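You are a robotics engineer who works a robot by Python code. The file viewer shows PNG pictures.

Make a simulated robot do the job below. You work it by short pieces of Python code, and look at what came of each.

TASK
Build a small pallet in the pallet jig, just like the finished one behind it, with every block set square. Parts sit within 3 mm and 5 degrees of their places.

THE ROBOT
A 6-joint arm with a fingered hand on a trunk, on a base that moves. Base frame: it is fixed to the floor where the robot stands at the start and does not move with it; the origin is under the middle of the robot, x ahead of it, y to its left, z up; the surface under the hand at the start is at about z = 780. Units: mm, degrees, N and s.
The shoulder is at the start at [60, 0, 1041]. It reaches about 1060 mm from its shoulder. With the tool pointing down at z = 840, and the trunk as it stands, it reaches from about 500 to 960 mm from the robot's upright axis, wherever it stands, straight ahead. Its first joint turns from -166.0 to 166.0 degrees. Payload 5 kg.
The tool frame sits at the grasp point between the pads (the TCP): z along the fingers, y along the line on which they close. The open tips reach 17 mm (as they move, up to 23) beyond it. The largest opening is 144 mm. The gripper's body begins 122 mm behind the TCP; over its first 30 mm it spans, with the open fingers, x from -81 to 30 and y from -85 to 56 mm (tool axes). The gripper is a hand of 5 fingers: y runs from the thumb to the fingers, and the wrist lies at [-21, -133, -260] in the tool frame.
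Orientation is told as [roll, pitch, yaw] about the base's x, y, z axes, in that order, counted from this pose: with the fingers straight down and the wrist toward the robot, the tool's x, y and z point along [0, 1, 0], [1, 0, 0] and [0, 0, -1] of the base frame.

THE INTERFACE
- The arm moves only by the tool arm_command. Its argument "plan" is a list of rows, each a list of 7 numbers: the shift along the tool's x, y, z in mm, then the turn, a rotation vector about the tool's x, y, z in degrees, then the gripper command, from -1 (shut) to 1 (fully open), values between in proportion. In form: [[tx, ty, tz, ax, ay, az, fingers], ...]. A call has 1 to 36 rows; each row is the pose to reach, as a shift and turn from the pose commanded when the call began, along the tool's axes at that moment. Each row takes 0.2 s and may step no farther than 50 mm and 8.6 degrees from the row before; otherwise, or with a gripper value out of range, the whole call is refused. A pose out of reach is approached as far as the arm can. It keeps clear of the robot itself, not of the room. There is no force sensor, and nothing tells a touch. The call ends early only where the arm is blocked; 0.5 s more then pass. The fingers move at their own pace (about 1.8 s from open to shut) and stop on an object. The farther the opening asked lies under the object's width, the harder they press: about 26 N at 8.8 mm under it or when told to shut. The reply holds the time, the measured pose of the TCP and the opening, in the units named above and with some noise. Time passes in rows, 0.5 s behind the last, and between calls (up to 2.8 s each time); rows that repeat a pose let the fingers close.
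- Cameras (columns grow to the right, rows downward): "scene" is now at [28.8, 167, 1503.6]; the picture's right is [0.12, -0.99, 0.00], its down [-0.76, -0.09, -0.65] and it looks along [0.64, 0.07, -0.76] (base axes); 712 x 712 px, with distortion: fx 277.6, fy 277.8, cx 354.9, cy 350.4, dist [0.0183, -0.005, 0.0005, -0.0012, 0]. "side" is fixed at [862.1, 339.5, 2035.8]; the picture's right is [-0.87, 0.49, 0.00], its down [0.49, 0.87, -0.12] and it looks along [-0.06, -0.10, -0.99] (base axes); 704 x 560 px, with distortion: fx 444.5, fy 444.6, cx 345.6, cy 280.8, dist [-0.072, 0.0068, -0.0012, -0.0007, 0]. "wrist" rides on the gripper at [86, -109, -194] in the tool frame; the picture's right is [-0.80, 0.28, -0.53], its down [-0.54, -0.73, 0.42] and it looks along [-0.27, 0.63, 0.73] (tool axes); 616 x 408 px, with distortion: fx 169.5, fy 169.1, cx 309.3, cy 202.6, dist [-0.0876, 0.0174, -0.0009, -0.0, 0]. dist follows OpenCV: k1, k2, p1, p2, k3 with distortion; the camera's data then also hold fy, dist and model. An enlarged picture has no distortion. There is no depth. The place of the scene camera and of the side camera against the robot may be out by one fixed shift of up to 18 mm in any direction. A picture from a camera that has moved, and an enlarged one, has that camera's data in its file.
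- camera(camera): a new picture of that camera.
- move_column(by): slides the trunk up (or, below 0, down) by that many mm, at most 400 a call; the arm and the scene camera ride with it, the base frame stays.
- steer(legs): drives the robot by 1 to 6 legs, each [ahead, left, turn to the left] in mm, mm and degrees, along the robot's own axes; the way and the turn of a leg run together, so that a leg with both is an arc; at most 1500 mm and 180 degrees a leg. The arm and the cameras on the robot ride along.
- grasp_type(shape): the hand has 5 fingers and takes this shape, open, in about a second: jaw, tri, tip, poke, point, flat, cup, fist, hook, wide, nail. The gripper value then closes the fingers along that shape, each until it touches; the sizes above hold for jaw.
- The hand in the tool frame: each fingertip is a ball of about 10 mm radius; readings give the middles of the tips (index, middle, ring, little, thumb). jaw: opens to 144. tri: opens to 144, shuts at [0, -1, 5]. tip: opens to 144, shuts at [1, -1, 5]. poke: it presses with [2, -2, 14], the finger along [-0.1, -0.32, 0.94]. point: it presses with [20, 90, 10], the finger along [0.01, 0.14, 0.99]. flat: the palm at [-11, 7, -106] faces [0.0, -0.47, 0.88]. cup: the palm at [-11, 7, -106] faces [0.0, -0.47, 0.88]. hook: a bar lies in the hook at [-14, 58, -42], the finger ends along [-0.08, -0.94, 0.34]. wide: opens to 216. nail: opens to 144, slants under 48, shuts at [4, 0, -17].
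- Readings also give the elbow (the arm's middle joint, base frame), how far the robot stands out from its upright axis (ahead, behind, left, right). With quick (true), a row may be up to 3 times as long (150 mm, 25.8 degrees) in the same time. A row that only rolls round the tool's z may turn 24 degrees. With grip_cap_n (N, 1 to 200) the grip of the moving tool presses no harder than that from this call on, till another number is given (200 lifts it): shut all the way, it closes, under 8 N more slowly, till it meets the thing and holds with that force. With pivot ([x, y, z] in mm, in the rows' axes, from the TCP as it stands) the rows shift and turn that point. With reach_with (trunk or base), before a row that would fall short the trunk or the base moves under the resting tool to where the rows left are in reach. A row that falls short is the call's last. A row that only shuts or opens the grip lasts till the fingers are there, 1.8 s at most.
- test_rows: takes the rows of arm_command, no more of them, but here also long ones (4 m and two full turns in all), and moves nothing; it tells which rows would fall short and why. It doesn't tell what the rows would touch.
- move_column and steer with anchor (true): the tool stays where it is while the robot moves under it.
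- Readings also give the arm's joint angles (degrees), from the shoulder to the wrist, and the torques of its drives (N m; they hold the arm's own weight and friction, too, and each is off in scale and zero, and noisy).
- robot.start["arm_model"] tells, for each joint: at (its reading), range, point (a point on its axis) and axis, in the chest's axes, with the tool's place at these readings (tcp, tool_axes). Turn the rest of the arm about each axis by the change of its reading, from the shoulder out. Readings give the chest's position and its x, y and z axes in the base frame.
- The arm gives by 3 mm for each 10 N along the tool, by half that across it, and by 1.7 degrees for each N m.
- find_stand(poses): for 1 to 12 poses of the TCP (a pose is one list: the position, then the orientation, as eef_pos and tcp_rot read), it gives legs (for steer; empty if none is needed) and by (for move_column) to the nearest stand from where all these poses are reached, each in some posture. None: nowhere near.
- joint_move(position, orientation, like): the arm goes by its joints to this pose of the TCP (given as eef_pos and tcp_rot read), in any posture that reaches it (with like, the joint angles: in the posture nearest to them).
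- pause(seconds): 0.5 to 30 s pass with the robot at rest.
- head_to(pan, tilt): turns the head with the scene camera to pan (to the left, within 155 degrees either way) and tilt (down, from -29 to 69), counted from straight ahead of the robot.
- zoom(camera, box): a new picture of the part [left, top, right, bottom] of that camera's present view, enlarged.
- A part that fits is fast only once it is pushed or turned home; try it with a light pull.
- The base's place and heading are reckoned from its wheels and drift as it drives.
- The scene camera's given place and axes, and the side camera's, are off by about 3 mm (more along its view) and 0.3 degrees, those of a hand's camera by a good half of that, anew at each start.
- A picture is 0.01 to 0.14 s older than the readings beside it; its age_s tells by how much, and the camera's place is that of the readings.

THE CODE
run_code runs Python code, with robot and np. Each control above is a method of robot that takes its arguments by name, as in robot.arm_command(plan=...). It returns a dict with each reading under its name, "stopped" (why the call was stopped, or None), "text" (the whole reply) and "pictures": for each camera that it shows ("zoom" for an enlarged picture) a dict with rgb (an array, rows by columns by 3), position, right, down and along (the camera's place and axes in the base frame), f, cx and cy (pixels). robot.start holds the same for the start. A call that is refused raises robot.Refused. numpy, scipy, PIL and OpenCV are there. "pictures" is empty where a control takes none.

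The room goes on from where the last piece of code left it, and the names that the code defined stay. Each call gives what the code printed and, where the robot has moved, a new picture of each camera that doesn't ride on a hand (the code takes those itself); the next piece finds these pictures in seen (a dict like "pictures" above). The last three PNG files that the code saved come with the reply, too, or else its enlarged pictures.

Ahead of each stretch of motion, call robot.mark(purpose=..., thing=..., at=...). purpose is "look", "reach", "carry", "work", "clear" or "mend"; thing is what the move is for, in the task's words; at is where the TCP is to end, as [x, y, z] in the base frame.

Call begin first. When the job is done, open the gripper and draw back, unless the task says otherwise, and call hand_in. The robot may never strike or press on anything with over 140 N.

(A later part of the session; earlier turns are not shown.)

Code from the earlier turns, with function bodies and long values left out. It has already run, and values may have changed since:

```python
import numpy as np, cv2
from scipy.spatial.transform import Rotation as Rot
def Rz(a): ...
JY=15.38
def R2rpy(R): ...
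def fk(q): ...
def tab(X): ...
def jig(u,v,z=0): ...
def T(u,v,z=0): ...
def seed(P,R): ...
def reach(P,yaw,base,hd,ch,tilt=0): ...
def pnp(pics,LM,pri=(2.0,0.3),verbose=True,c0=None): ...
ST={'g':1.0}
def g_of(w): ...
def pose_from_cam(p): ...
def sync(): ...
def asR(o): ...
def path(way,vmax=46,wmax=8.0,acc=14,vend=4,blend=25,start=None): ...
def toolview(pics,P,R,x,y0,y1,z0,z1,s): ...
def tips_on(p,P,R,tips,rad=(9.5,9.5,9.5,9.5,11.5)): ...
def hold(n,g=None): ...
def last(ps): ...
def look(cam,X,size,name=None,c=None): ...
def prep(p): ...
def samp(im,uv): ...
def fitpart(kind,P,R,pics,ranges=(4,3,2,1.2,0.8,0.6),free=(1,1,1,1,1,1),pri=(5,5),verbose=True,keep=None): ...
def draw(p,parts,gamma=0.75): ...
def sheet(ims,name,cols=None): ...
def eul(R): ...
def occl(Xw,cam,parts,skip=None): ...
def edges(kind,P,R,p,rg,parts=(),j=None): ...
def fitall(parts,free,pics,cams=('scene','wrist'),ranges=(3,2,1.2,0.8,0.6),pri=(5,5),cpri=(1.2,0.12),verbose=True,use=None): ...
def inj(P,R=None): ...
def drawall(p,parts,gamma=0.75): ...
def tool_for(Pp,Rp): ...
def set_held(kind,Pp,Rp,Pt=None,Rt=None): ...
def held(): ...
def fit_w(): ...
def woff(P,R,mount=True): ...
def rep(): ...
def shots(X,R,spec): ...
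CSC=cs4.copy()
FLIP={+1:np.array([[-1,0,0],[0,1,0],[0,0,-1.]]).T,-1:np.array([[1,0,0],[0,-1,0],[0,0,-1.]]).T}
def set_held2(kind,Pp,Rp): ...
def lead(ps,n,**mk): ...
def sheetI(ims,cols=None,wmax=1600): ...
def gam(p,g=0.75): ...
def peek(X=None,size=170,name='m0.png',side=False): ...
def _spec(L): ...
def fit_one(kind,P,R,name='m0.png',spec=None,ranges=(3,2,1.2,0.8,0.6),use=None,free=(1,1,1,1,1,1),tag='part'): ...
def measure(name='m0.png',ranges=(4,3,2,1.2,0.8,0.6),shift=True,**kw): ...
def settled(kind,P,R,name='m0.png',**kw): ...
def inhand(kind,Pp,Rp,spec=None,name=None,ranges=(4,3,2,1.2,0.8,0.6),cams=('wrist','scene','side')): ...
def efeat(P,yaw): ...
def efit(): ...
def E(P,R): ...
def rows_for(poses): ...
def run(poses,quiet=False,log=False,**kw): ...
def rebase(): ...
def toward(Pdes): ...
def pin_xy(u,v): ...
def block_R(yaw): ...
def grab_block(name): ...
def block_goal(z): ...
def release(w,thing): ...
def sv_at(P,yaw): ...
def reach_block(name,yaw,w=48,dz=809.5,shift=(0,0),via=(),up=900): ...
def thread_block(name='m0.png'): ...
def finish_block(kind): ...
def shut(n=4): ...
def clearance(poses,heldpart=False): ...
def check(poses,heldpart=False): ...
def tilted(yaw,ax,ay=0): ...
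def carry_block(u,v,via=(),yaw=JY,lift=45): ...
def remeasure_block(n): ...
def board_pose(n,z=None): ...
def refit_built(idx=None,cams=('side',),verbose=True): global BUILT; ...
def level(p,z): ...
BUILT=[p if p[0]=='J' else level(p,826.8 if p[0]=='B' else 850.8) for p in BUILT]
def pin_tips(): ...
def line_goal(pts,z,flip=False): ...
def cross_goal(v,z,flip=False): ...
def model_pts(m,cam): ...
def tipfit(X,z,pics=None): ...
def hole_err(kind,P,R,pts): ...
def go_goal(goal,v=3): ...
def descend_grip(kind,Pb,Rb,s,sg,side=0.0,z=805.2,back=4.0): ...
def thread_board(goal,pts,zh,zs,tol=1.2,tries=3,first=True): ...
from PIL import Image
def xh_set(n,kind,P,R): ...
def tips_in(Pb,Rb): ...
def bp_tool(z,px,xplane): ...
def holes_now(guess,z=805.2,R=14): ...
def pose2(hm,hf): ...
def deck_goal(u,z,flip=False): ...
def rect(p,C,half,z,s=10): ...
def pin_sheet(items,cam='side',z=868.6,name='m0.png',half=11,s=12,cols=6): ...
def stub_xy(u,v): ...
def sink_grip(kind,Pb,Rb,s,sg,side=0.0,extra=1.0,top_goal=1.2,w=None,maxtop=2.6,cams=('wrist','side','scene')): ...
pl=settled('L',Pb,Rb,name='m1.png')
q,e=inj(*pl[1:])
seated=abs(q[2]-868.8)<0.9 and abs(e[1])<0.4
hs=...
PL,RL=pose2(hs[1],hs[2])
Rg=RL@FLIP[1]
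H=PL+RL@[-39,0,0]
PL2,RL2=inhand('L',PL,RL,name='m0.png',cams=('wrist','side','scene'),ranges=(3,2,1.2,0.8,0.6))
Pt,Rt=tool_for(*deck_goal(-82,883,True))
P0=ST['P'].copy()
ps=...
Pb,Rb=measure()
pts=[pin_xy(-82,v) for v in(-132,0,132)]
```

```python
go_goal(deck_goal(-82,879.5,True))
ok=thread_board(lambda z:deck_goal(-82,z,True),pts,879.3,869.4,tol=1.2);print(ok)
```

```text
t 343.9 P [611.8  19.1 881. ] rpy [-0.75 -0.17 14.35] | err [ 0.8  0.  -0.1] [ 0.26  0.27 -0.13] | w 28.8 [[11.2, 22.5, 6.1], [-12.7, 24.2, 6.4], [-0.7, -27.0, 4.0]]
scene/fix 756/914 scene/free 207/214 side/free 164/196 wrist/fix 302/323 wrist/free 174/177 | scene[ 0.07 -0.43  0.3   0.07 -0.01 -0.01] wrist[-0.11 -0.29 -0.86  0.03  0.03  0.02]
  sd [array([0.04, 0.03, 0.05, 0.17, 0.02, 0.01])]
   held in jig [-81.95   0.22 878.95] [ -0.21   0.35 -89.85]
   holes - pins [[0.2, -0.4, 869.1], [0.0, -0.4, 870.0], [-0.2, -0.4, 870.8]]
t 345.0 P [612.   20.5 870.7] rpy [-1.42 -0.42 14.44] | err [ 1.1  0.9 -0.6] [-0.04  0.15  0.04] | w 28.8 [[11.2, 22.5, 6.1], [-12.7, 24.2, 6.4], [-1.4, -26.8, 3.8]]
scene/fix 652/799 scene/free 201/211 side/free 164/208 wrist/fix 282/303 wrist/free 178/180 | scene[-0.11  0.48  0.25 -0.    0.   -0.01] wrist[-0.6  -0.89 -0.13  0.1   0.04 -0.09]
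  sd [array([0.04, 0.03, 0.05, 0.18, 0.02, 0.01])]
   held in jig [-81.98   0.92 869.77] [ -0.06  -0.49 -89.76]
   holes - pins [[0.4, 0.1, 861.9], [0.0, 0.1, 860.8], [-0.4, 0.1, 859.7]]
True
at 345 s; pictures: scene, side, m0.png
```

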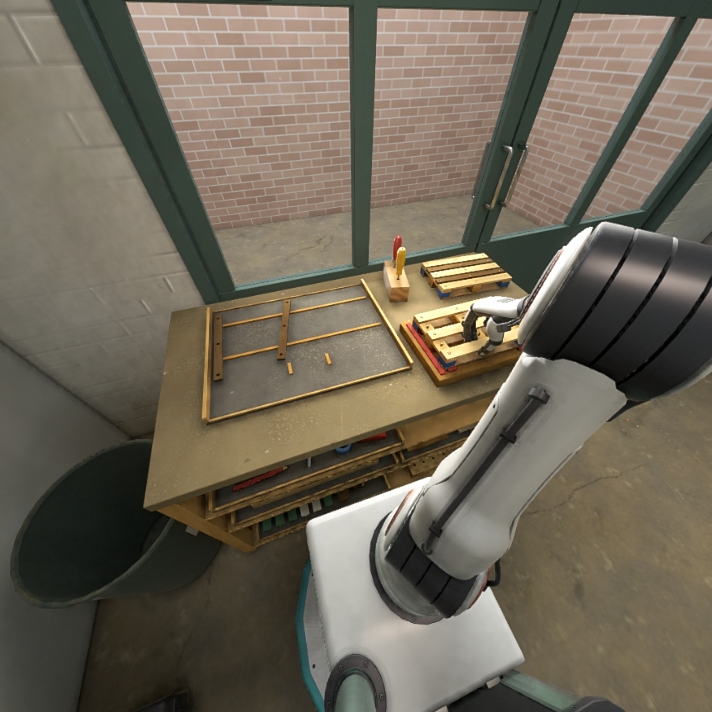

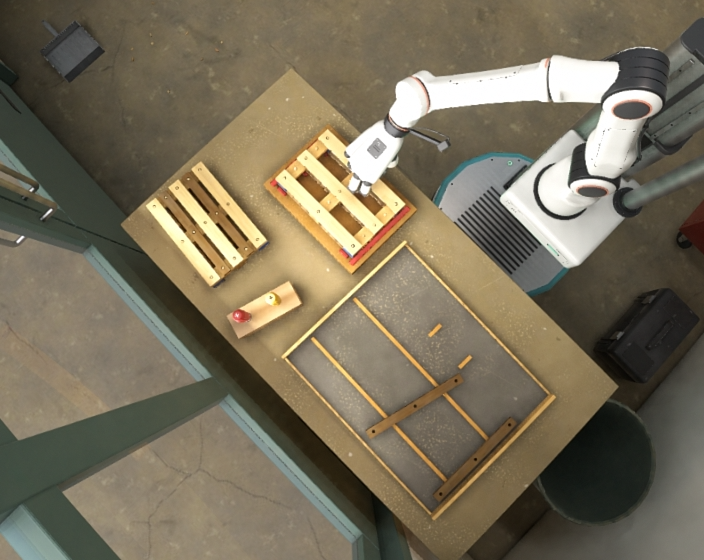

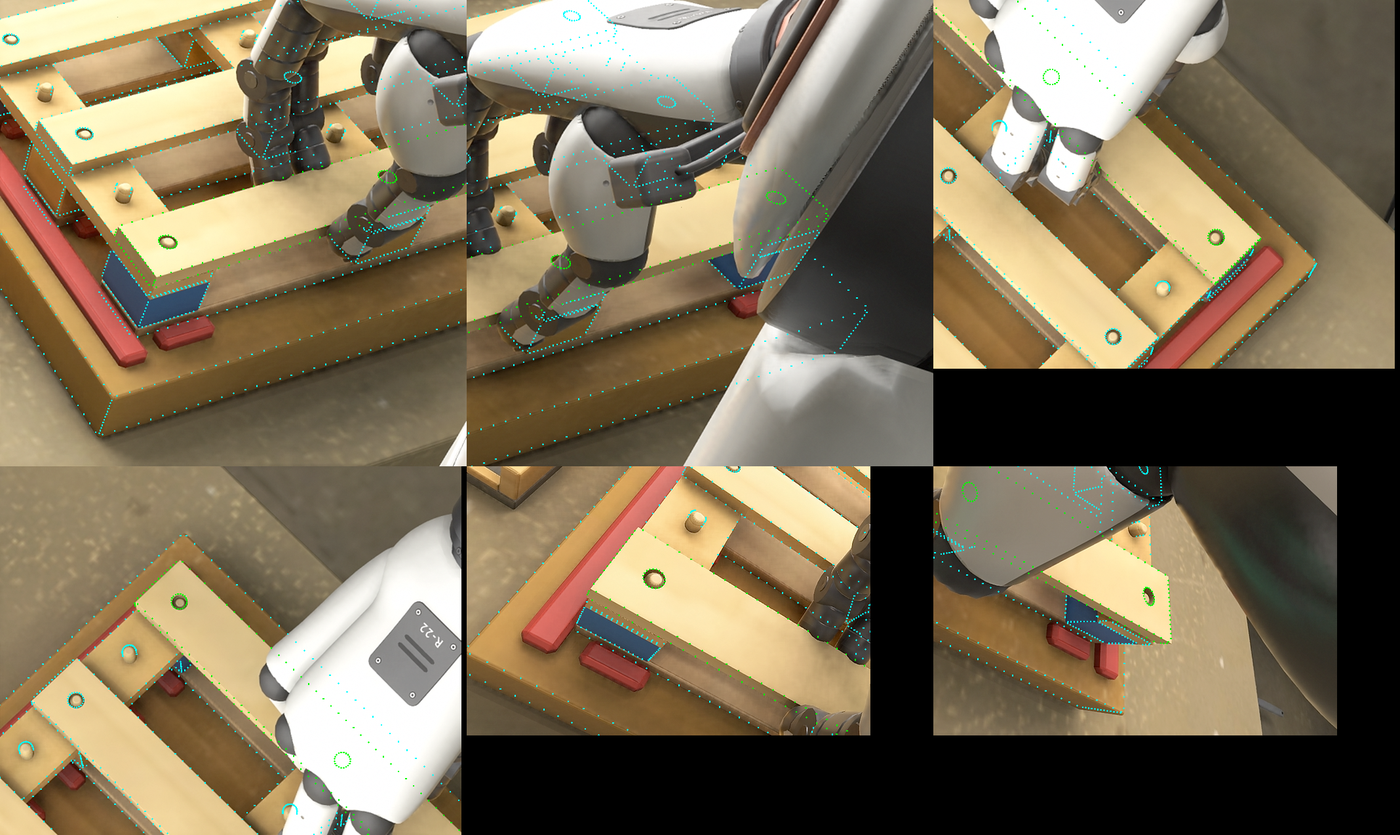

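```python
release(46,'third light deck board')
k,Pb,Rb=held()
pl=settled('L',Pb,Rb,name='m1.png');q,e=inj(*pl[1:])
seated=abs(q[2]-868.8)<0.9 and abs(e[1])<0.3;print('seated',seated)
if seated:
    BUILT.append(level(pl,868.8))
PD,RD=board_pose('D2');print(tab(PD),eul(RD))
for s in(-45,-55):
    G=PD+RD@[s,0,0];print(s,tab(G),[sv_at(G,RD@FLIP[sg]) for sg in(1,-1)])
```

```text
t 346.7 P [611.7  21.  870.6] rpy [-1.43 -0.4  14.47] | err [ 0.8  1.4 -0.7] [-0.05  0.16  0.07] | w 45.2 [[12.0, 32.7, 6.4], [-12.9, 33.0, 6.3], [0.2, -35.7, 3.8]]
scene/fix 617/755 scene/free 205/222 side/free 164/210 wrist/fix 264/288 wrist/free 176/179 | scene[0.01 0.09 0.27 0.02 0.01 0.  ] wrist[-0.57 -0.86 -0.1   0.09  0.04 -0.08]
  sd [array([0.04, 0.03, 0.05, 0.17, 0.02, 0.01])]
   placed in jig [-82.46   0.88 868.47] [ -0.02   0.04 -90.07]
seated True
D2 moved [[-0.4, -1.3], [0.4, 1.3], [1.0, 3.8]]
[927.26089112 393.42179054] [0.         0.         1.47111782]
-45 [883.34959078 403.26037286] [(85, array([  -1.,   48.,   68.,   21.,   73., -116.])), (35, array([-23.,  65.,  36., -74., 125.,  82.]))]
-55 [873.59152403 405.44672449] [(88, array([  -2.,   46.,   71.,   22.,   71., -116.])), (42, array([-23.,  62.,  42., -72., 122.,  85.]))]
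at 347 s; pictures: scene, side, m1.png
```

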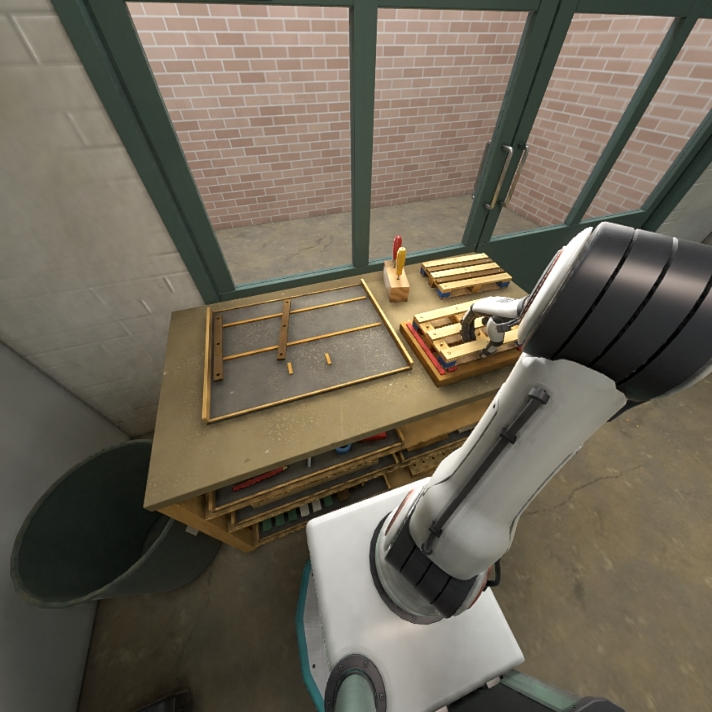

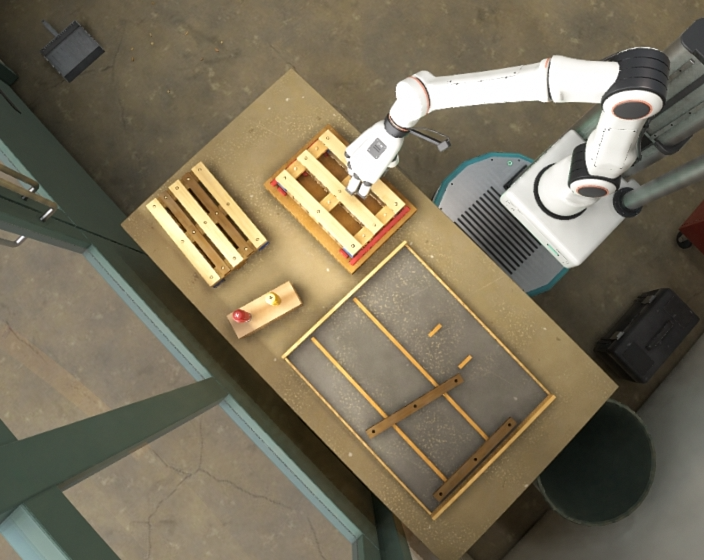

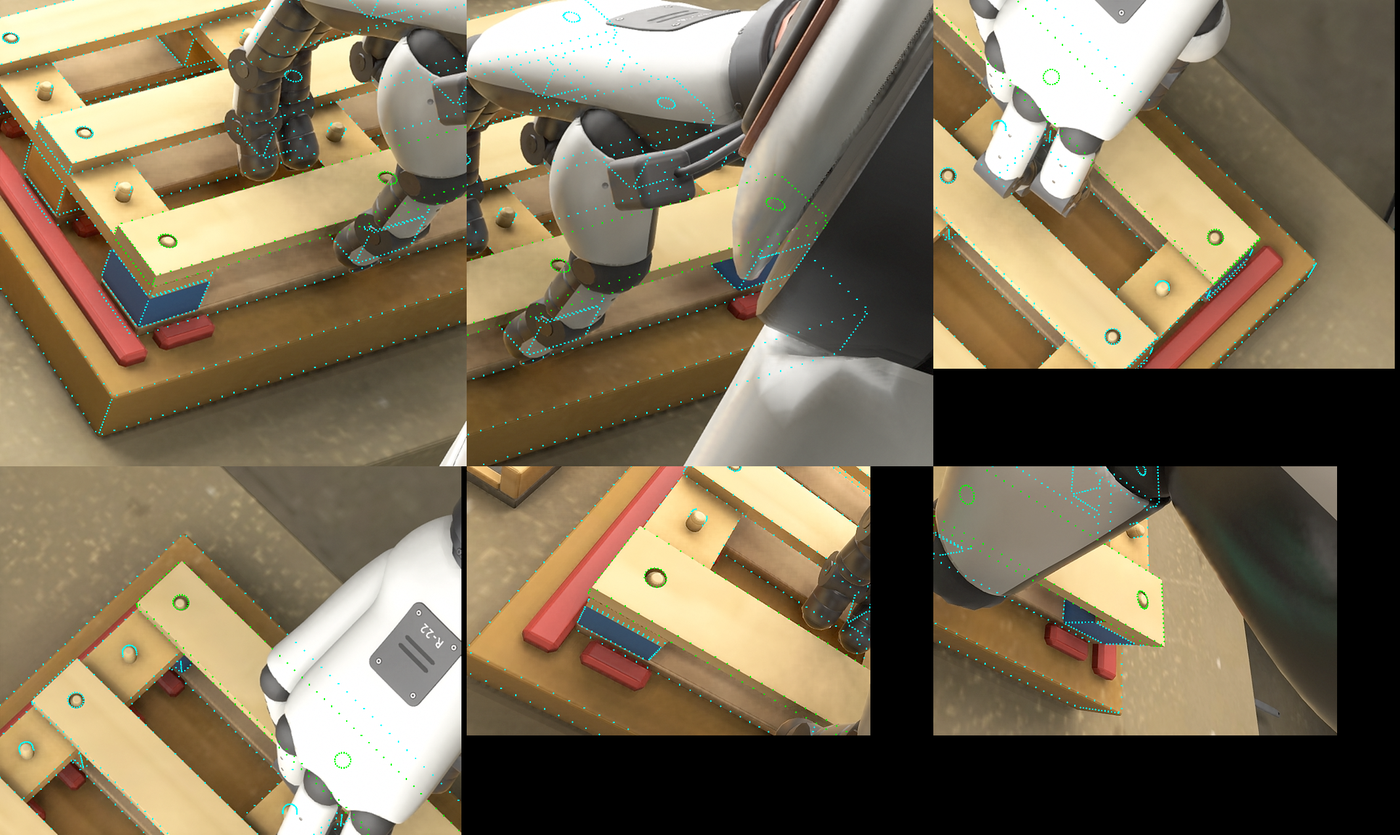

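```python
Rg=RD@FLIP[1];H=PD+RD@[-52,0,0];H[2]=826
P0=ST['P'].copy()
ps=path([(np.r_[P0[:2],905],None,None,22),(T(720,120,905),50,g_of(37)),(H+T(-5,-10,40),Rg,None),(H,Rg,None,12)],vmax=42,wmax=7.5,acc=12,blend=20,vend=3)
assert check(ps)
robot.mark(purpose='reach',thing='first dark deck board',at=list(map(float,H+[0,0,-20])))
run(ps,log=True)
PD2,RD2=inhand('D',PD,RD,name='m0.png',cams=('wrist','side','scene'),ranges=(3,2,1.2,0.8,0.6));print(tab(PD2),PD2[2],eul(RD2),ST['C']['wrist']);tips_in(PD2,RD2)
z=look('scene',ST['Pm']+[0,0,5],110,None,CSC);sheetI([gam(z)]).resize((1100,1100),Image.LANCZOS).save('m1.png')
pc=refit_built(idx=[i for i,p in enumerate(BUILT) if p[0] in 'CL'])
items=[stub_xy(u,v) for u in(41,-41) for v in(132,0,-132)]
pin_sheet(items,cols=6,name='m2.png')
```

```text
clear 231 rows 22 min sv 87 max dq 6.0 err 0.0 q [  -1.   45.   69.   20.   74. -115.]
t 352.3 P [751.8 605.4 826.9] rpy [ 0.26  0.12 91.09] | err [ 0.3 -0.7  0.9] [-0.13  0.25 -0.38] | w 38.9 [[11.9, 28.8, 6.5], [-11.8, 29.2, 4.4], [-0.3, -30.0, 3.5]]
wrist/free 158/166 side/free 171/179 scene/free 247/256 | wrist[-0.46  0.2  -0.27  0.    0.02  0.04]
  sd [array([0.05, 0.03, 0.09, 0.28, 0.05, 0.02])]
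  in tool [-51.76   0.98  21.51] rot [ 0.37 -0.2   0.36]
[927.23013633 393.30513619] 805.1351253817586 [0.25284078 0.06151888 1.45737135] [-0.46012233  0.20007067 -0.27129741  0.00211991  0.01593456  0.03910467]
0 [871.5 434.8] 820.4 in board [-63.4  28.3  15. ]
1 [894.7 429.8] 822.4 in board [-39.7  28.6  17.1]
4 [870.2 374.7] 823.4 in board [-51.6 -30.5  18.4]
side/free 1250/1486 | 
13 C [   1.08 -131.02  859.8 ] -0.04 | 14 C [  0.45   1.24 859.8 ] 0.02 | 15 C [  0.64 132.47 859.8 ] 0.32 | 16 L [ 81.46   1.49 868.8 ] 0.03 | 17 L [  0.41   1.3  868.8 ] 0.25 | 18 L [-82.41   1.35 868.8 ] -0.05 |
at 352 s; pictures: scene, side, m0.png, m1.png, m2.png
```

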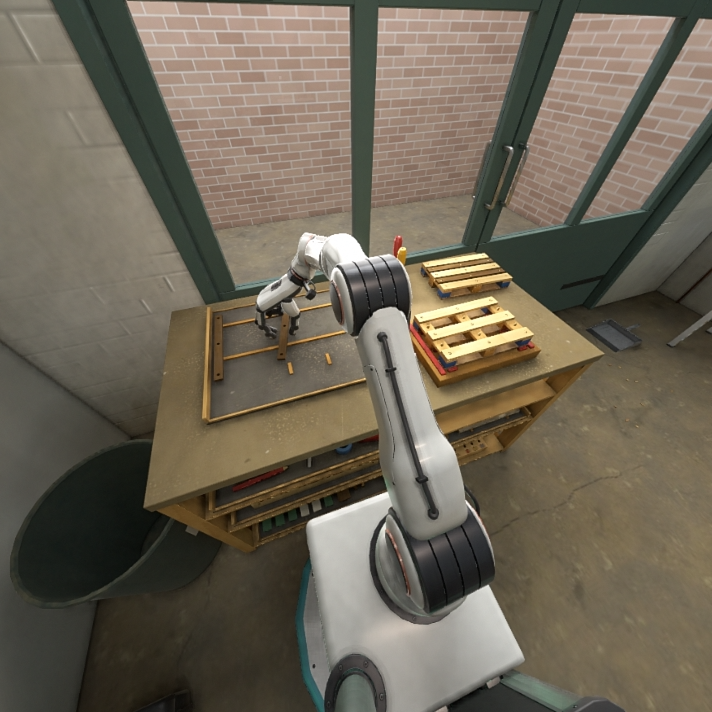

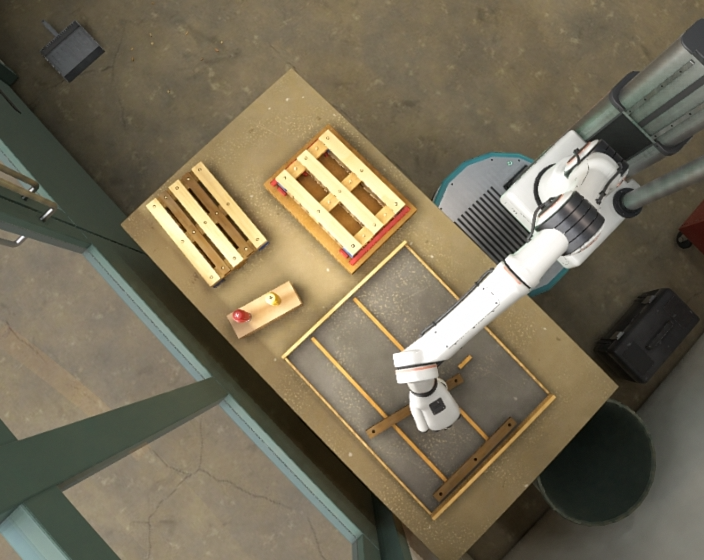

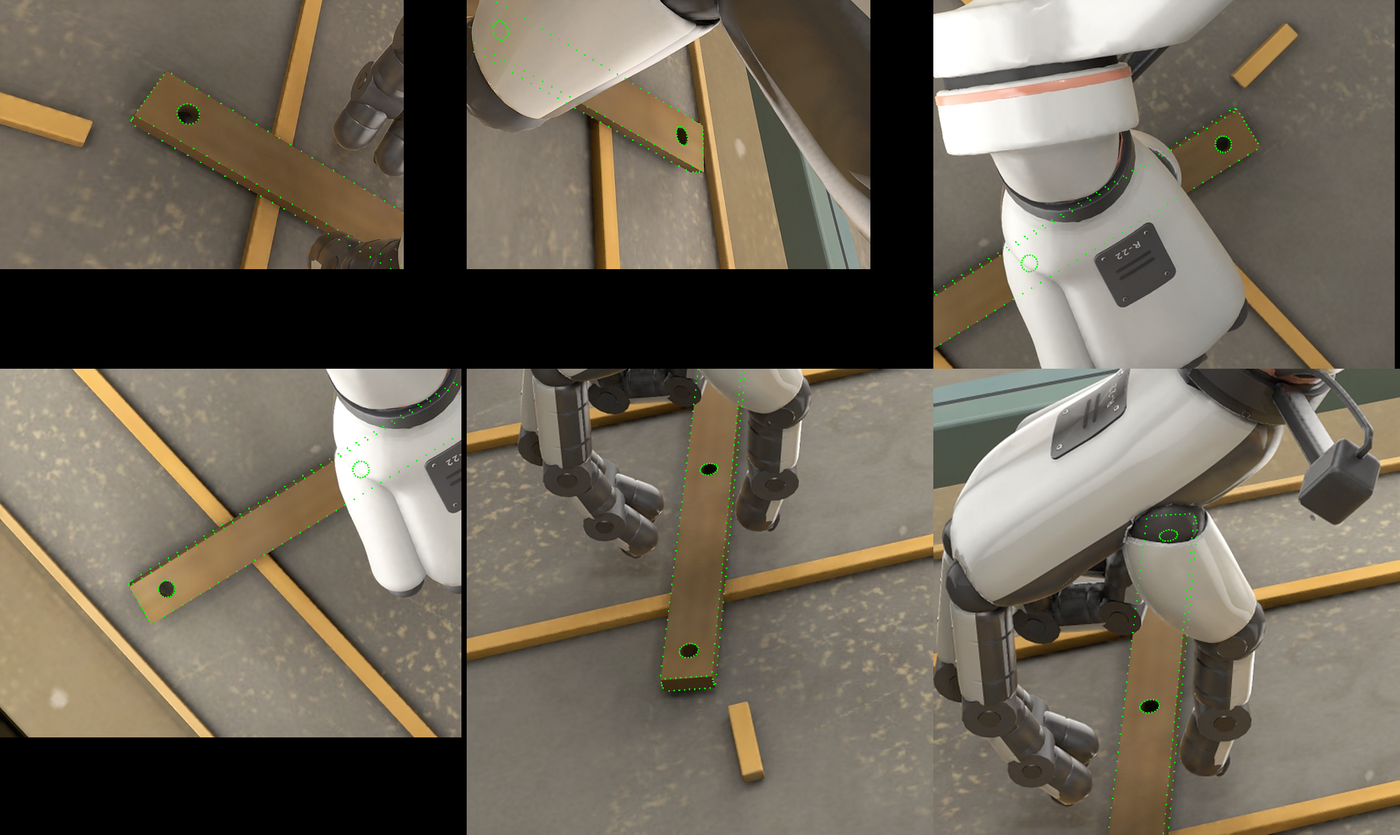

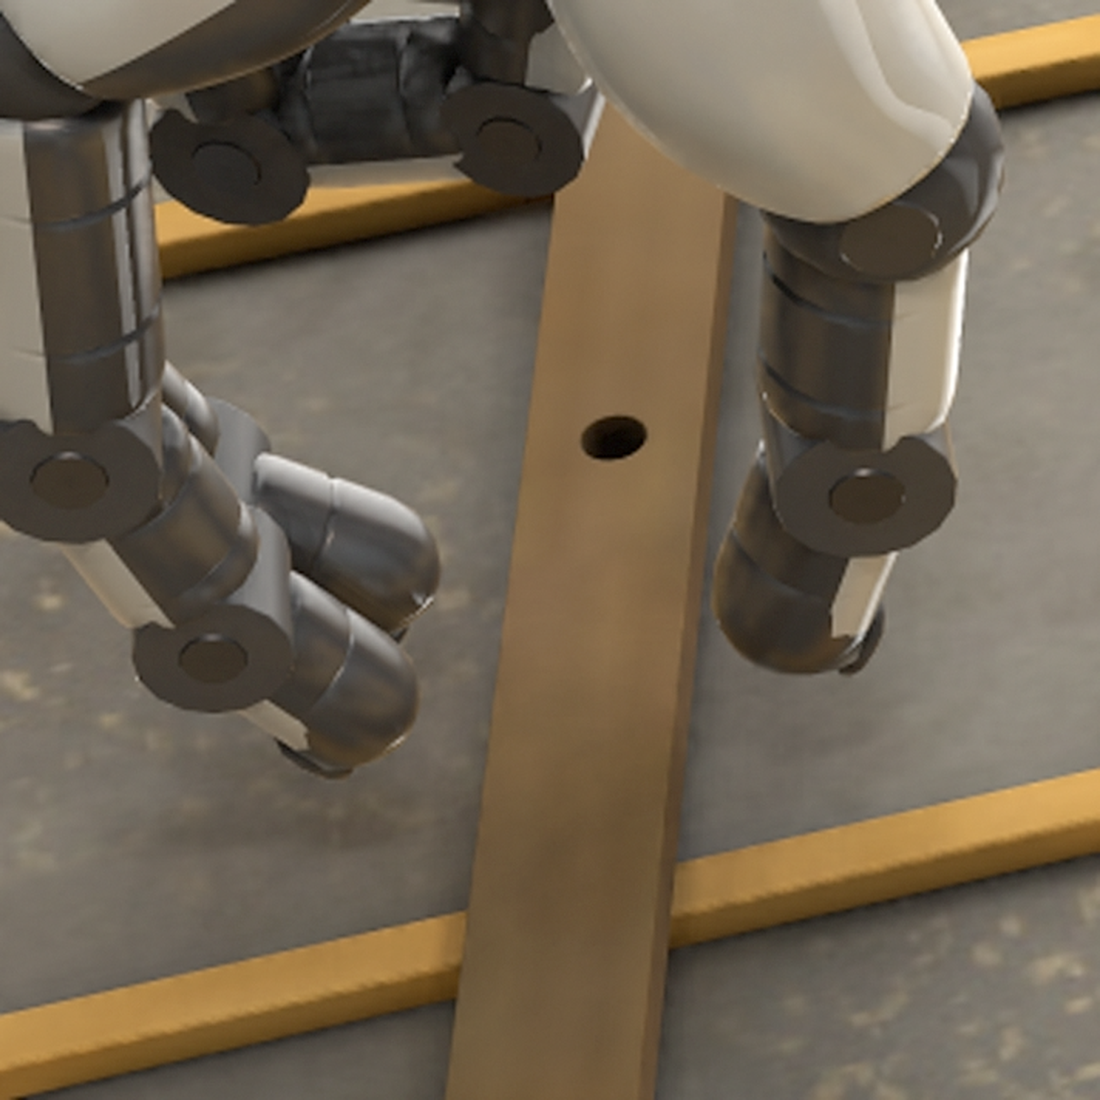

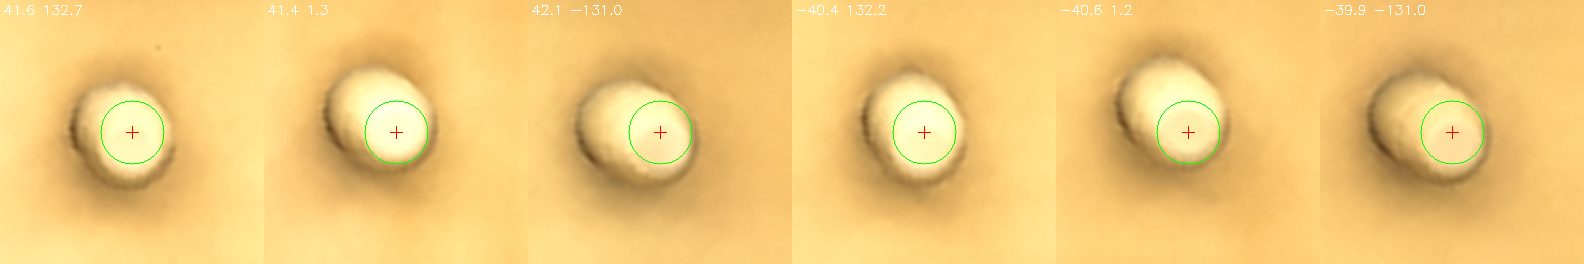

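```python
PD3,RD3,ok=sink_grip('D',PD2,RD2,-52,1,top_goal=1.9,extra=0.4,maxtop=2.8);print(ok)
```

```text
Traceback (most recent call last):
  File "code120", line 1, in <module>
    PD3,RD3,ok=sink_grip('D',PD2,RD2,-52,1,top_goal=1.9,extra=0.4,maxtop=2.8);print(ok)
               ~~~~~~~~~^^^^^^^^^^^^^^^^^^^^^^^^^^^^^^^^^^^^^^^^^^^^^^^^^^^^^
  File "code111", line 2, in sink_grip
    dc=ST['C']['wrist'][:3].copy();dc[2]=0;err=(ST['Pm']-ST['P'])*[0.6,0.6,0]+dc*0.7
       ~~~~~~~^^^^^^^^^
KeyError: 'wrist'
at 352 s; pictures: none, as the robot has not moved
```

```python
PD2,RD2=inhand('D',PD2,RD2,name=None,cams=('wrist','side','scene'),ranges=(2,1.2,0.8,0.6))
PD3,RD3,ok=sink_grip('D',PD2,RD2,-52,1,top_goal=1.9,extra=0.4,maxtop=2.8);print(ok)
```

```text
wrist/free 158/168 side/free 172/180 scene/free 244/256 | wrist[-0.46  0.16 -0.24  0.    0.02  0.03]
  sd [array([0.05, 0.03, 0.1 , 0.29, 0.05, 0.02])]
  in tool [-51.76   0.98  21.54] rot [ 0.37 -0.2   0.36]
clear 297 rows 5 min sv 87 max dq 0.7 err 0.0 q [  -1.   46.   70.   22.   72. -117.]
t 353.7 P [751.4 606.4 806.7] rpy [ 0.17  0.1  91.08] | err [-0.3  0.2  0.9] [-0.11  0.16 -0.37] | w 38.8 [[11.9, 28.8, 6.5], [-11.8, 29.2, 4.4], [-0.3, -30.0, 3.5]]
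wrist/free 163/170 side/free 164/174 scene/free 226/244 | wrist[ 0.22 -0.43 -0.77 -0.02  0.03 -0.01]
  sd [array([0.05, 0.03, 0.08, 0.28, 0.04, 0.02])]
  in tool [-52.11  -0.13   1.42] rot [ 0.33 -0.14  0.38]
0 [871.3 435.9] 800.2 in board [-63.8  29.3  -5.1]
1 [894.5 430.9] 802.3 in board [-40.1  29.6  -3.1]
4 [870.  375.8] 803.3 in board [-52.  -29.5  -1.8]
top at 1.5
t 355.0 P [751.1 606.3 806.7] rpy [ 0.17  0.11 91.09] | err [-0.5  0.1  0.9] [-0.11  0.17 -0.36] | w 21.0 [[11.4, 18.2, 6.3], [-12.5, 18.8, 4.3], [-0.2, -23.1, 4.6]]
wrist/free 154/165 side/free 163/175 scene/free 197/224 | wrist[ 0.31 -0.36 -0.65 -0.02 -0.01  0.05]
  sd [array([0.05, 0.03, 0.09, 0.29, 0.05, 0.02])]
  in tool [-52.62  -1.62   1.06] rot [-0.34 -0.15  1.71]
0 [869.2 425.4] 800.4 in board [-63.4  21.7  -4.9]
1 [892.6 420.6] 802.4 in board [-39.5  21.6  -3. ]
4 [871.2 382.5] 802.2 in board [-53.  -19.9  -3.5]
True
at 355 s; pictures: scene, side, m0.png
```

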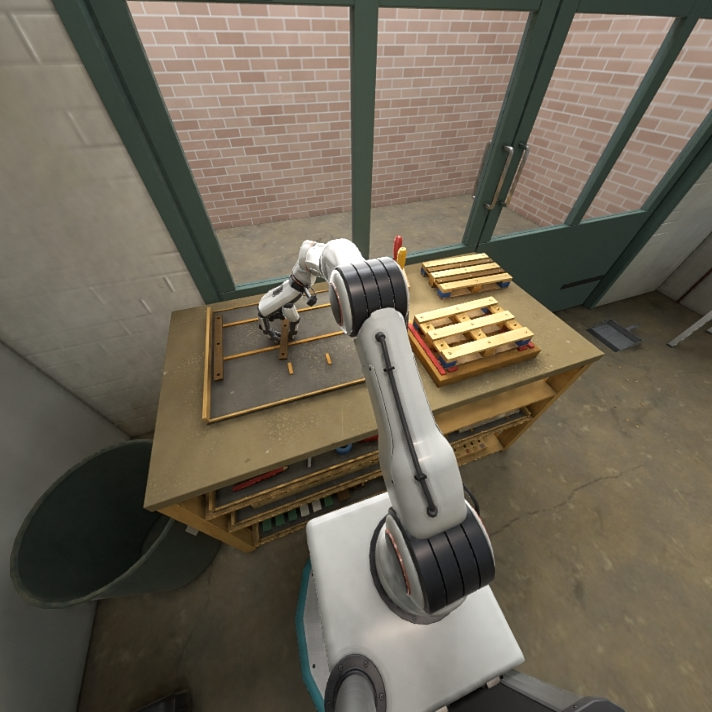

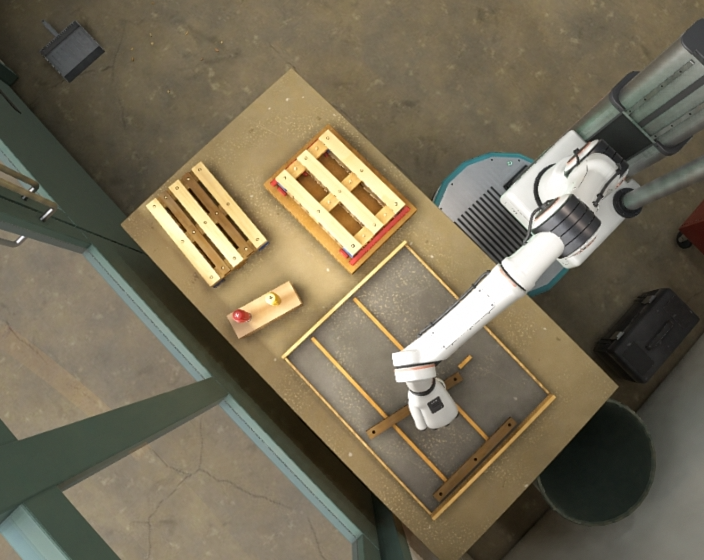

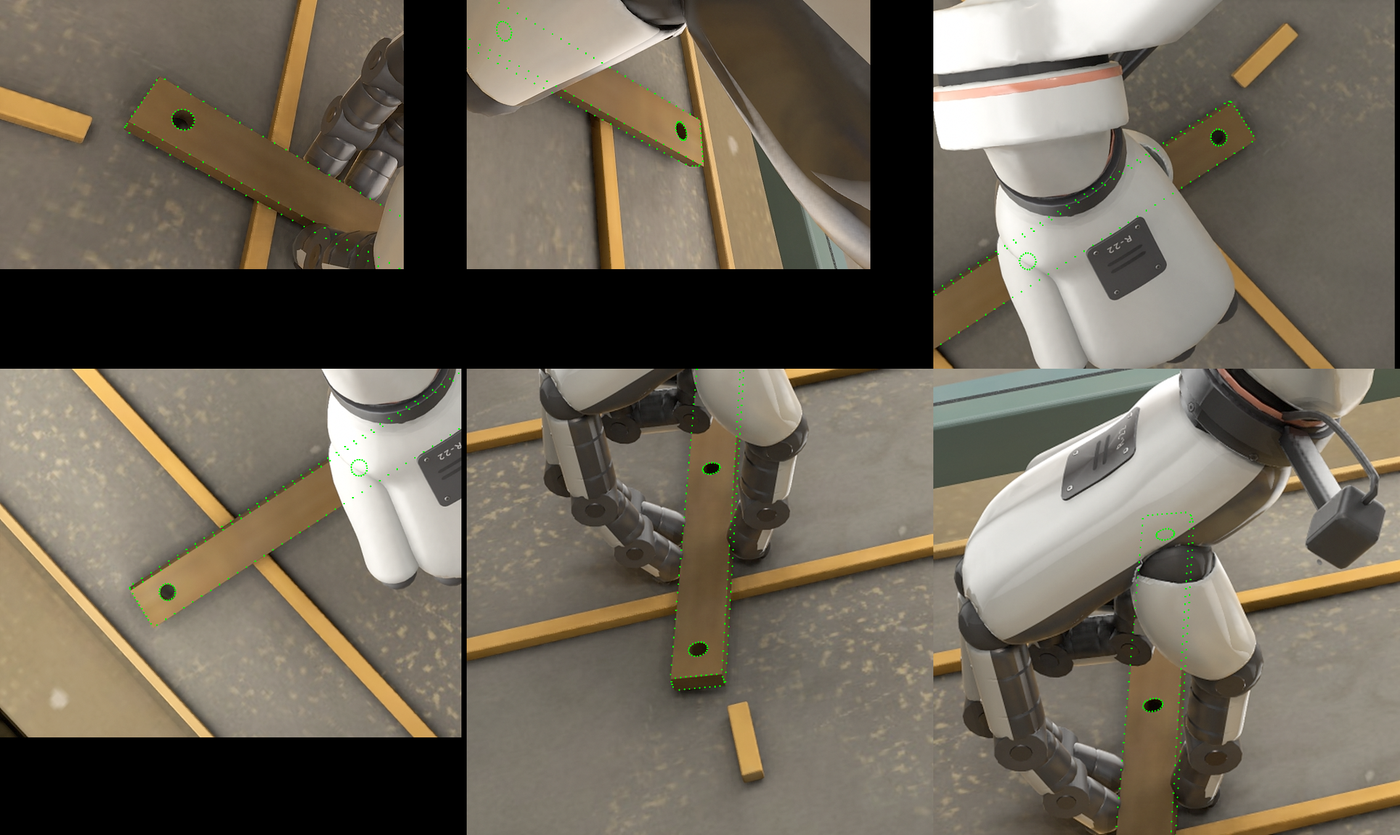

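```python
STUB={41:[jig(41.5,-131.0,868.6),jig(41.7,1.3,868.6),jig(41.0,132.7,868.6)],-41:[jig(-40.5,-131.0,868.6),jig(-40.2,1.2,868.6),jig(-41.0,132.2,868.6)]}
def tilt_goal(u,zf,th,du_near=0.0):
    """board +x toward -v; far (right) hole's underside centre at its stub, at height zf; pitch th"""
    pts=np.array(STUB[u]);c=pts.mean(0);d=pts[0]-pts[2];d/=np.linalg.norm(d)
    F=c+d*132;F[2]=zf
    yaw=np.degrees(np.arctan2(d[1],d[0]))-np.degrees(du_near/264)
    R=Rot.from_euler('xyz',[0,th,yaw],degrees=True).as_matrix()
    return F-R@[132,0,-9],R
Pt,Rt=tool_for(*tilt_goal(41,875,4.0));print(inj(Pt),R2rpy(Rt),sv_at(Pt,Rt))
Pl,Rl=tool_for(*tilt_goal(41,900,0))
robot.mark(purpose='carry',thing='first dark deck board',at=list(map(float,tool_for(*tilt_goal(41,861.5,4.5))[0])))
P0=ST['P'].copy()
ps=path([(P0+[0,0,7],None,None,4),(P0+T(-5,-5,50),None,None,14),(T(745,150,912),50,None),(np.r_[(Pl+Rz(JY)@[0,25,0])[:2],915],Rl,None),(Pt+[0,0,10],Rt,None,10),(Pt,Rt,None,5)],vmax=38,wmax=7,acc=10,blend=14,vend=2)
assert check(ps,True)
low=[min((p[0]+p[1]@ST['hP']+p[1]@ST['hR']@[s,0,-9])[2] for s in(-150,150)) for p in ps];print(np.round(low))
run(ps,log=True)
Pb,Rb=measure();hole_err('D',Pb,Rb,STUB[41]);tips_in(Pb,Rb)
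```

```text
[ 44.48350315  52.38716716 898.06841582] [ 3.98657943 -0.3443024  14.11523591] (98, array([ 47.,  24.,  93.,  27.,  54., -85.]))
clear 77 rows 26 min sv 88 max dq 6.2 err 0.0 q [ 47.  24.  92.  27.  54. -85.]
[800. 804. 815. 829. 842. 849. 854. 862. 869. 876. 884. 891. 899. 902. 903. 903. 903. 904. 904. 905. 903. 898. 891. 883. 878. 874.]
t 361.1 P [728.8  63.4 897.5] rpy [ 3.9  -0.14 13.83] | err [ 0.6 -0.1 -0.6] [-0.13  0.18 -0.29] | w 19.3 [[11.8, 18.1, 5.6], [-12.8, 18.9, 5.2], [0.0, -22.6, 3.9]]
scene/fix 836/964 scene/free 187/217 side/free 124/162 wrist/fix 281/325 wrist/free 150/164 | scene[-0.28  0.44  0.72  0.    0.03  0.03] wrist[-0.47  1.45 -0.43 -0.05  0.04  0.03]
  sd [array([0.05, 0.04, 0.05, 0.23, 0.02, 0.02])]
   held in jig [ 42.89   0.84 893.6 ] [ -0.84   2.86 -89.74]
   holes - pins [[1.9, 0.5, 878.0], [1.1, -0.0, 884.6], [1.2, 0.4, 891.2]]
0 [ 740.4 -104. ] 892.7 in board [-62.7  21.   -3.7]
1 [ 741.1 -128.6] 891.5 in board [-38.1  21.   -3.7]
4 [ 699.7 -115.7] 893.5 in board [-52.2 -20.1  -3. ]
at 361 s; pictures: scene, side, m0.png
```

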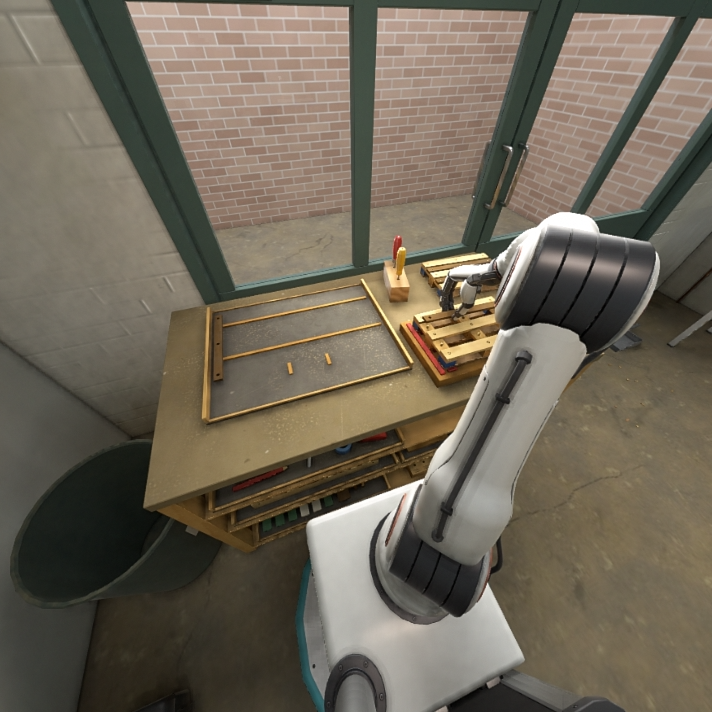

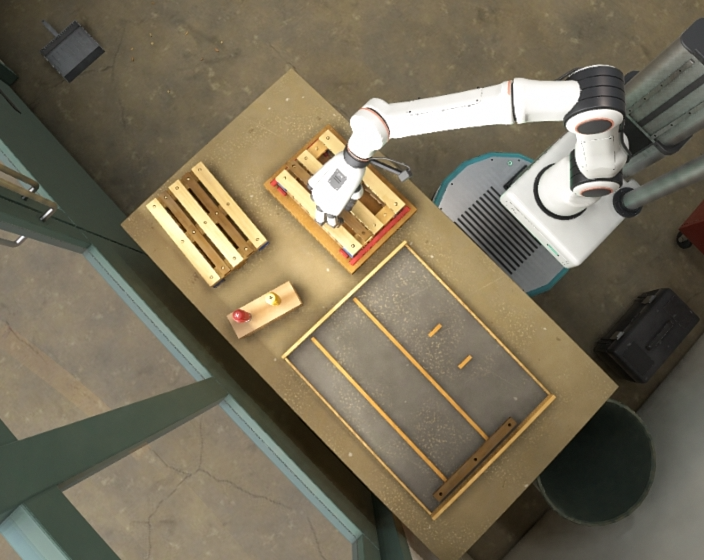

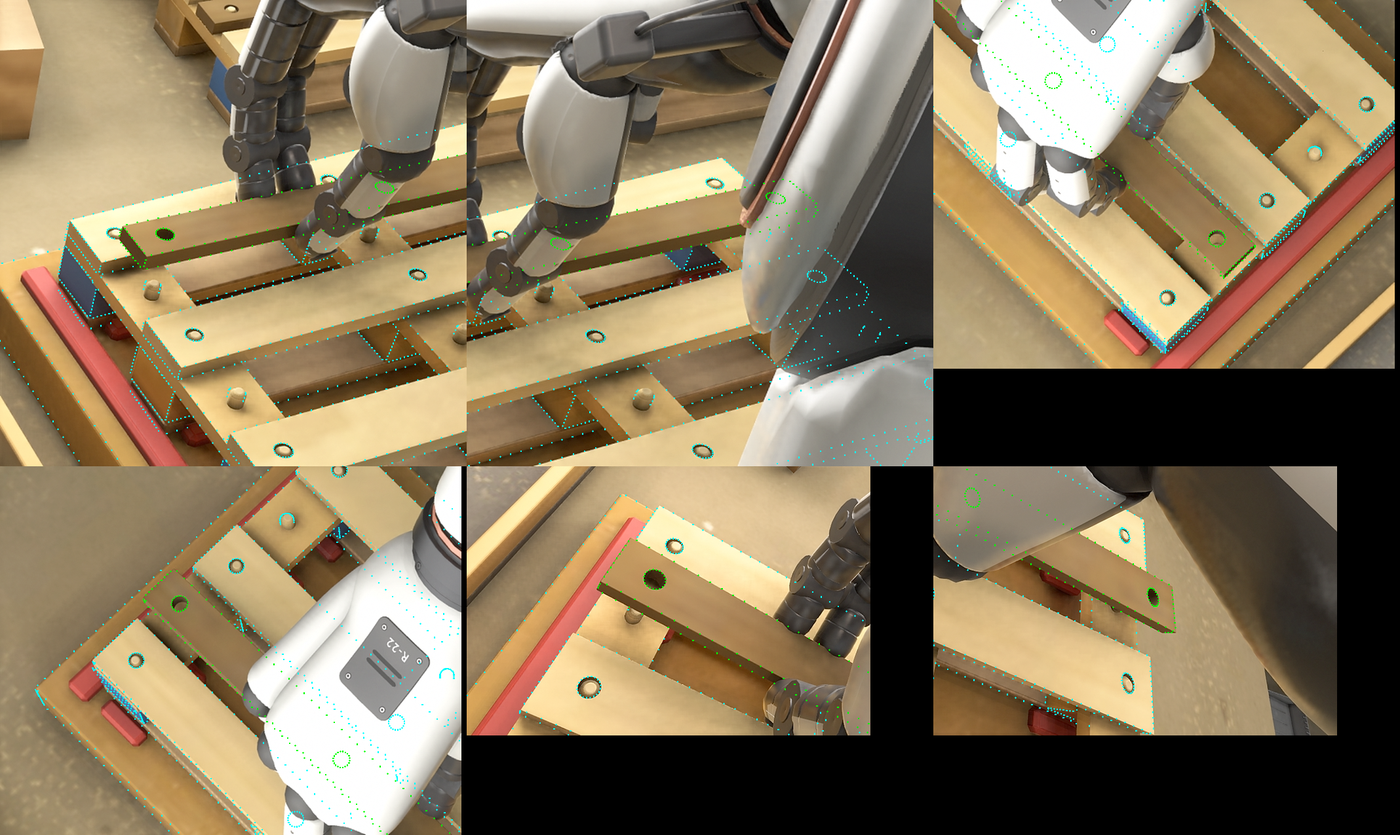

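```python
go_goal(tilt_goal(41,871.3,4.3),v=4)
Pb,Rb=measure(shift=False);hole_err('D',Pb,Rb,STUB[41]);tips_in(Pb,Rb)
```

```text
t 362.0 P [726.2  61.5 895.6] rpy [ 5.26 -0.97 13.81] | err [-1.  -0.6 -0.3] [-0.23  0.13 -0.08] | w 19.3 [[11.8, 18.1, 5.6], [-12.8, 18.9, 5.2], [0.0, -22.6, 3.9]]
scene/fix 839/970 scene/free 187/215 side/free 141/173 wrist/fix 270/315 wrist/free 149/167 | scene[-0.35  0.38  0.18 -0.02  0.01  0.06] wrist[ 0.96  1.64 -0.49 -0.01  0.03  0.01]
  sd [array([0.05, 0.03, 0.05, 0.23, 0.02, 0.02])]
   held in jig [ 41.33  -0.24 890.46] [  0.12   4.25 -89.64]
   holes - pins [[0.7, -0.2, 871.7], [-0.4, -0.9, 881.5], [-0.5, -0.6, 891.3]]
0 [ 737.5 -105.1] 891.4 in board [-62.8  19.6  -3.7]
1 [ 738.2 -129.6] 889.6 in board [-38.2  19.6  -3.7]
4 [ 696.7 -116.8] 891.4 in board [-52.3 -21.5  -2.9]
at 362 s; pictures: scene, side, m0.png
```

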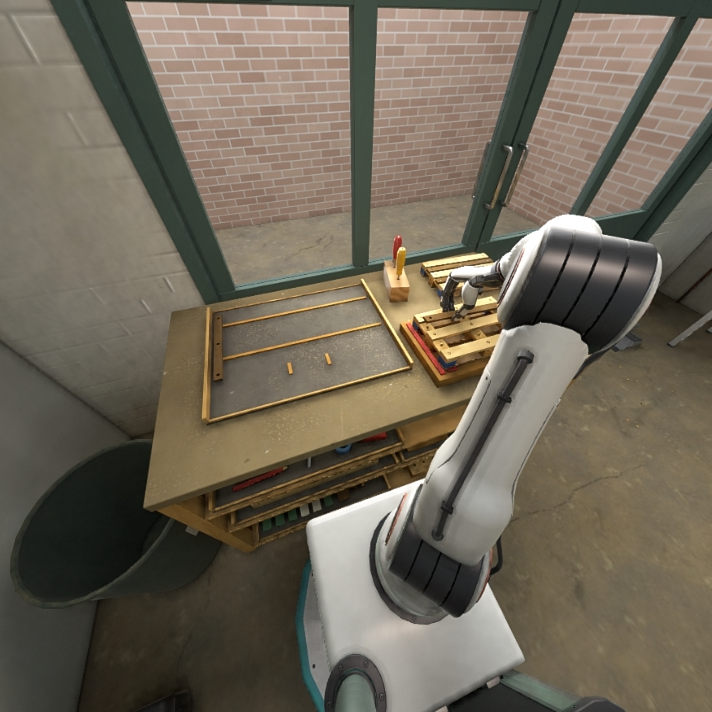

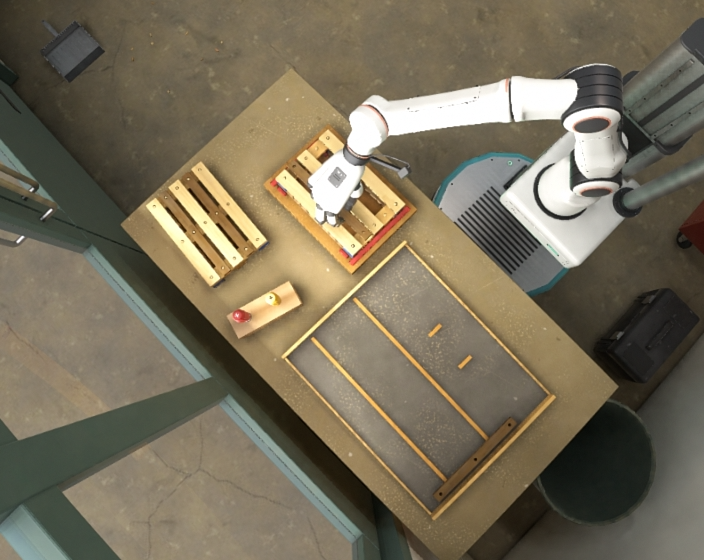

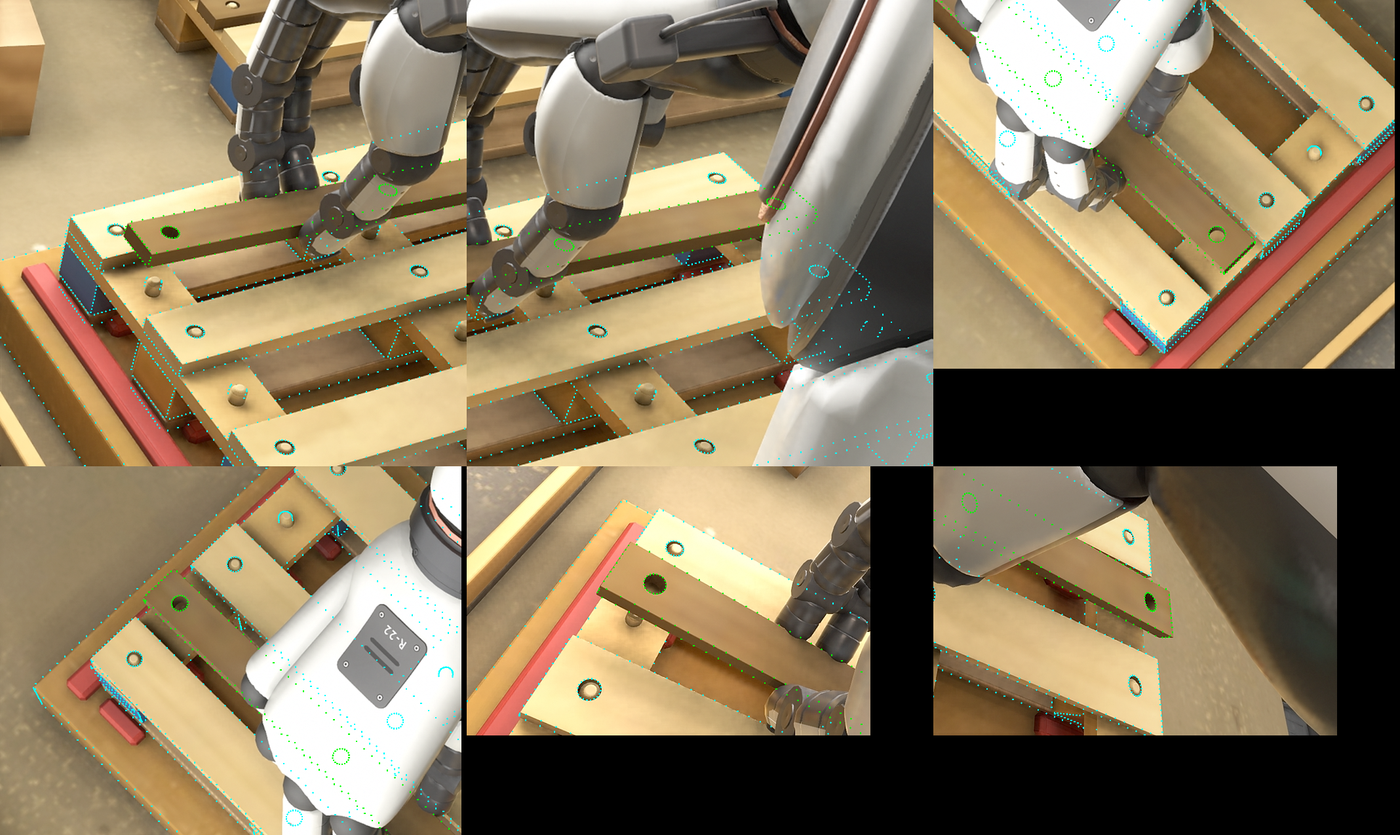

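```python
Pt,Rt=tool_for(*tilt_goal(41,862.3,4.3));Ph,_=tool_for(*tilt_goal(41,869.5,4.3))
run(path([(Ph,Rt,None,2.5),(Pt,Rt,None,3)],blend=0.5,vend=2))
Pb,Rb=measure(shift=False);hole_err('D',Pb,Rb,STUB[41]);tips_in(Pb,Rb);print(ST['r']['joint torques'])
z=look('scene',ST['Pm']+[0,0,-10],100,None,CSC);w=look('wrist',ST['Pm']+[0,0,-10],100,None,ST['cw']);sheetI([gam(z),gam(w)],wmax=1400).save('m1.png')
```

```text
t 363.3 P [728.2  62.  886.8] rpy [ 5.34 -0.89 13.23] | err [ 0.9 -0.4  0.1] [-0.18  0.09 -0.42] | w 19.4 [[11.8, 18.1, 5.6], [-12.8, 18.9, 5.2], [0.0, -22.6, 3.9]]
scene/fix 853/963 scene/free 191/217 side/free 144/164 wrist/fix 319/361 wrist/free 145/163 | scene[-0.15  0.56  0.86  0.02  0.03  0.02] wrist[-0.32  1.35 -0.91 -0.03  0.05  0.04]
  sd [array([0.05, 0.03, 0.05, 0.24, 0.02, 0.01])]
   held in jig [ 41.54  -0.25 881.13] [  0.1    4.32 -90.19]
   holes - pins [[-0.4, -0.2, 862.2], [-0.1, -0.9, 872.2], [1.0, -0.6, 882.1]]
0 [ 739.7 -105.3] 882.6 in board [-62.7  21.   -3.3]
1 [ 740.2 -129.8] 880.7 in board [-38.1  21.   -3.3]
4 [ 698.9 -116.6] 882.5 in board [-52.3 -20.1  -2.5]
[0.07, -29.5, 0.96, -15.99, 1.69, 0.42, 0.02]
at 363 s; pictures: scene, side, m0.png, m1.png
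```

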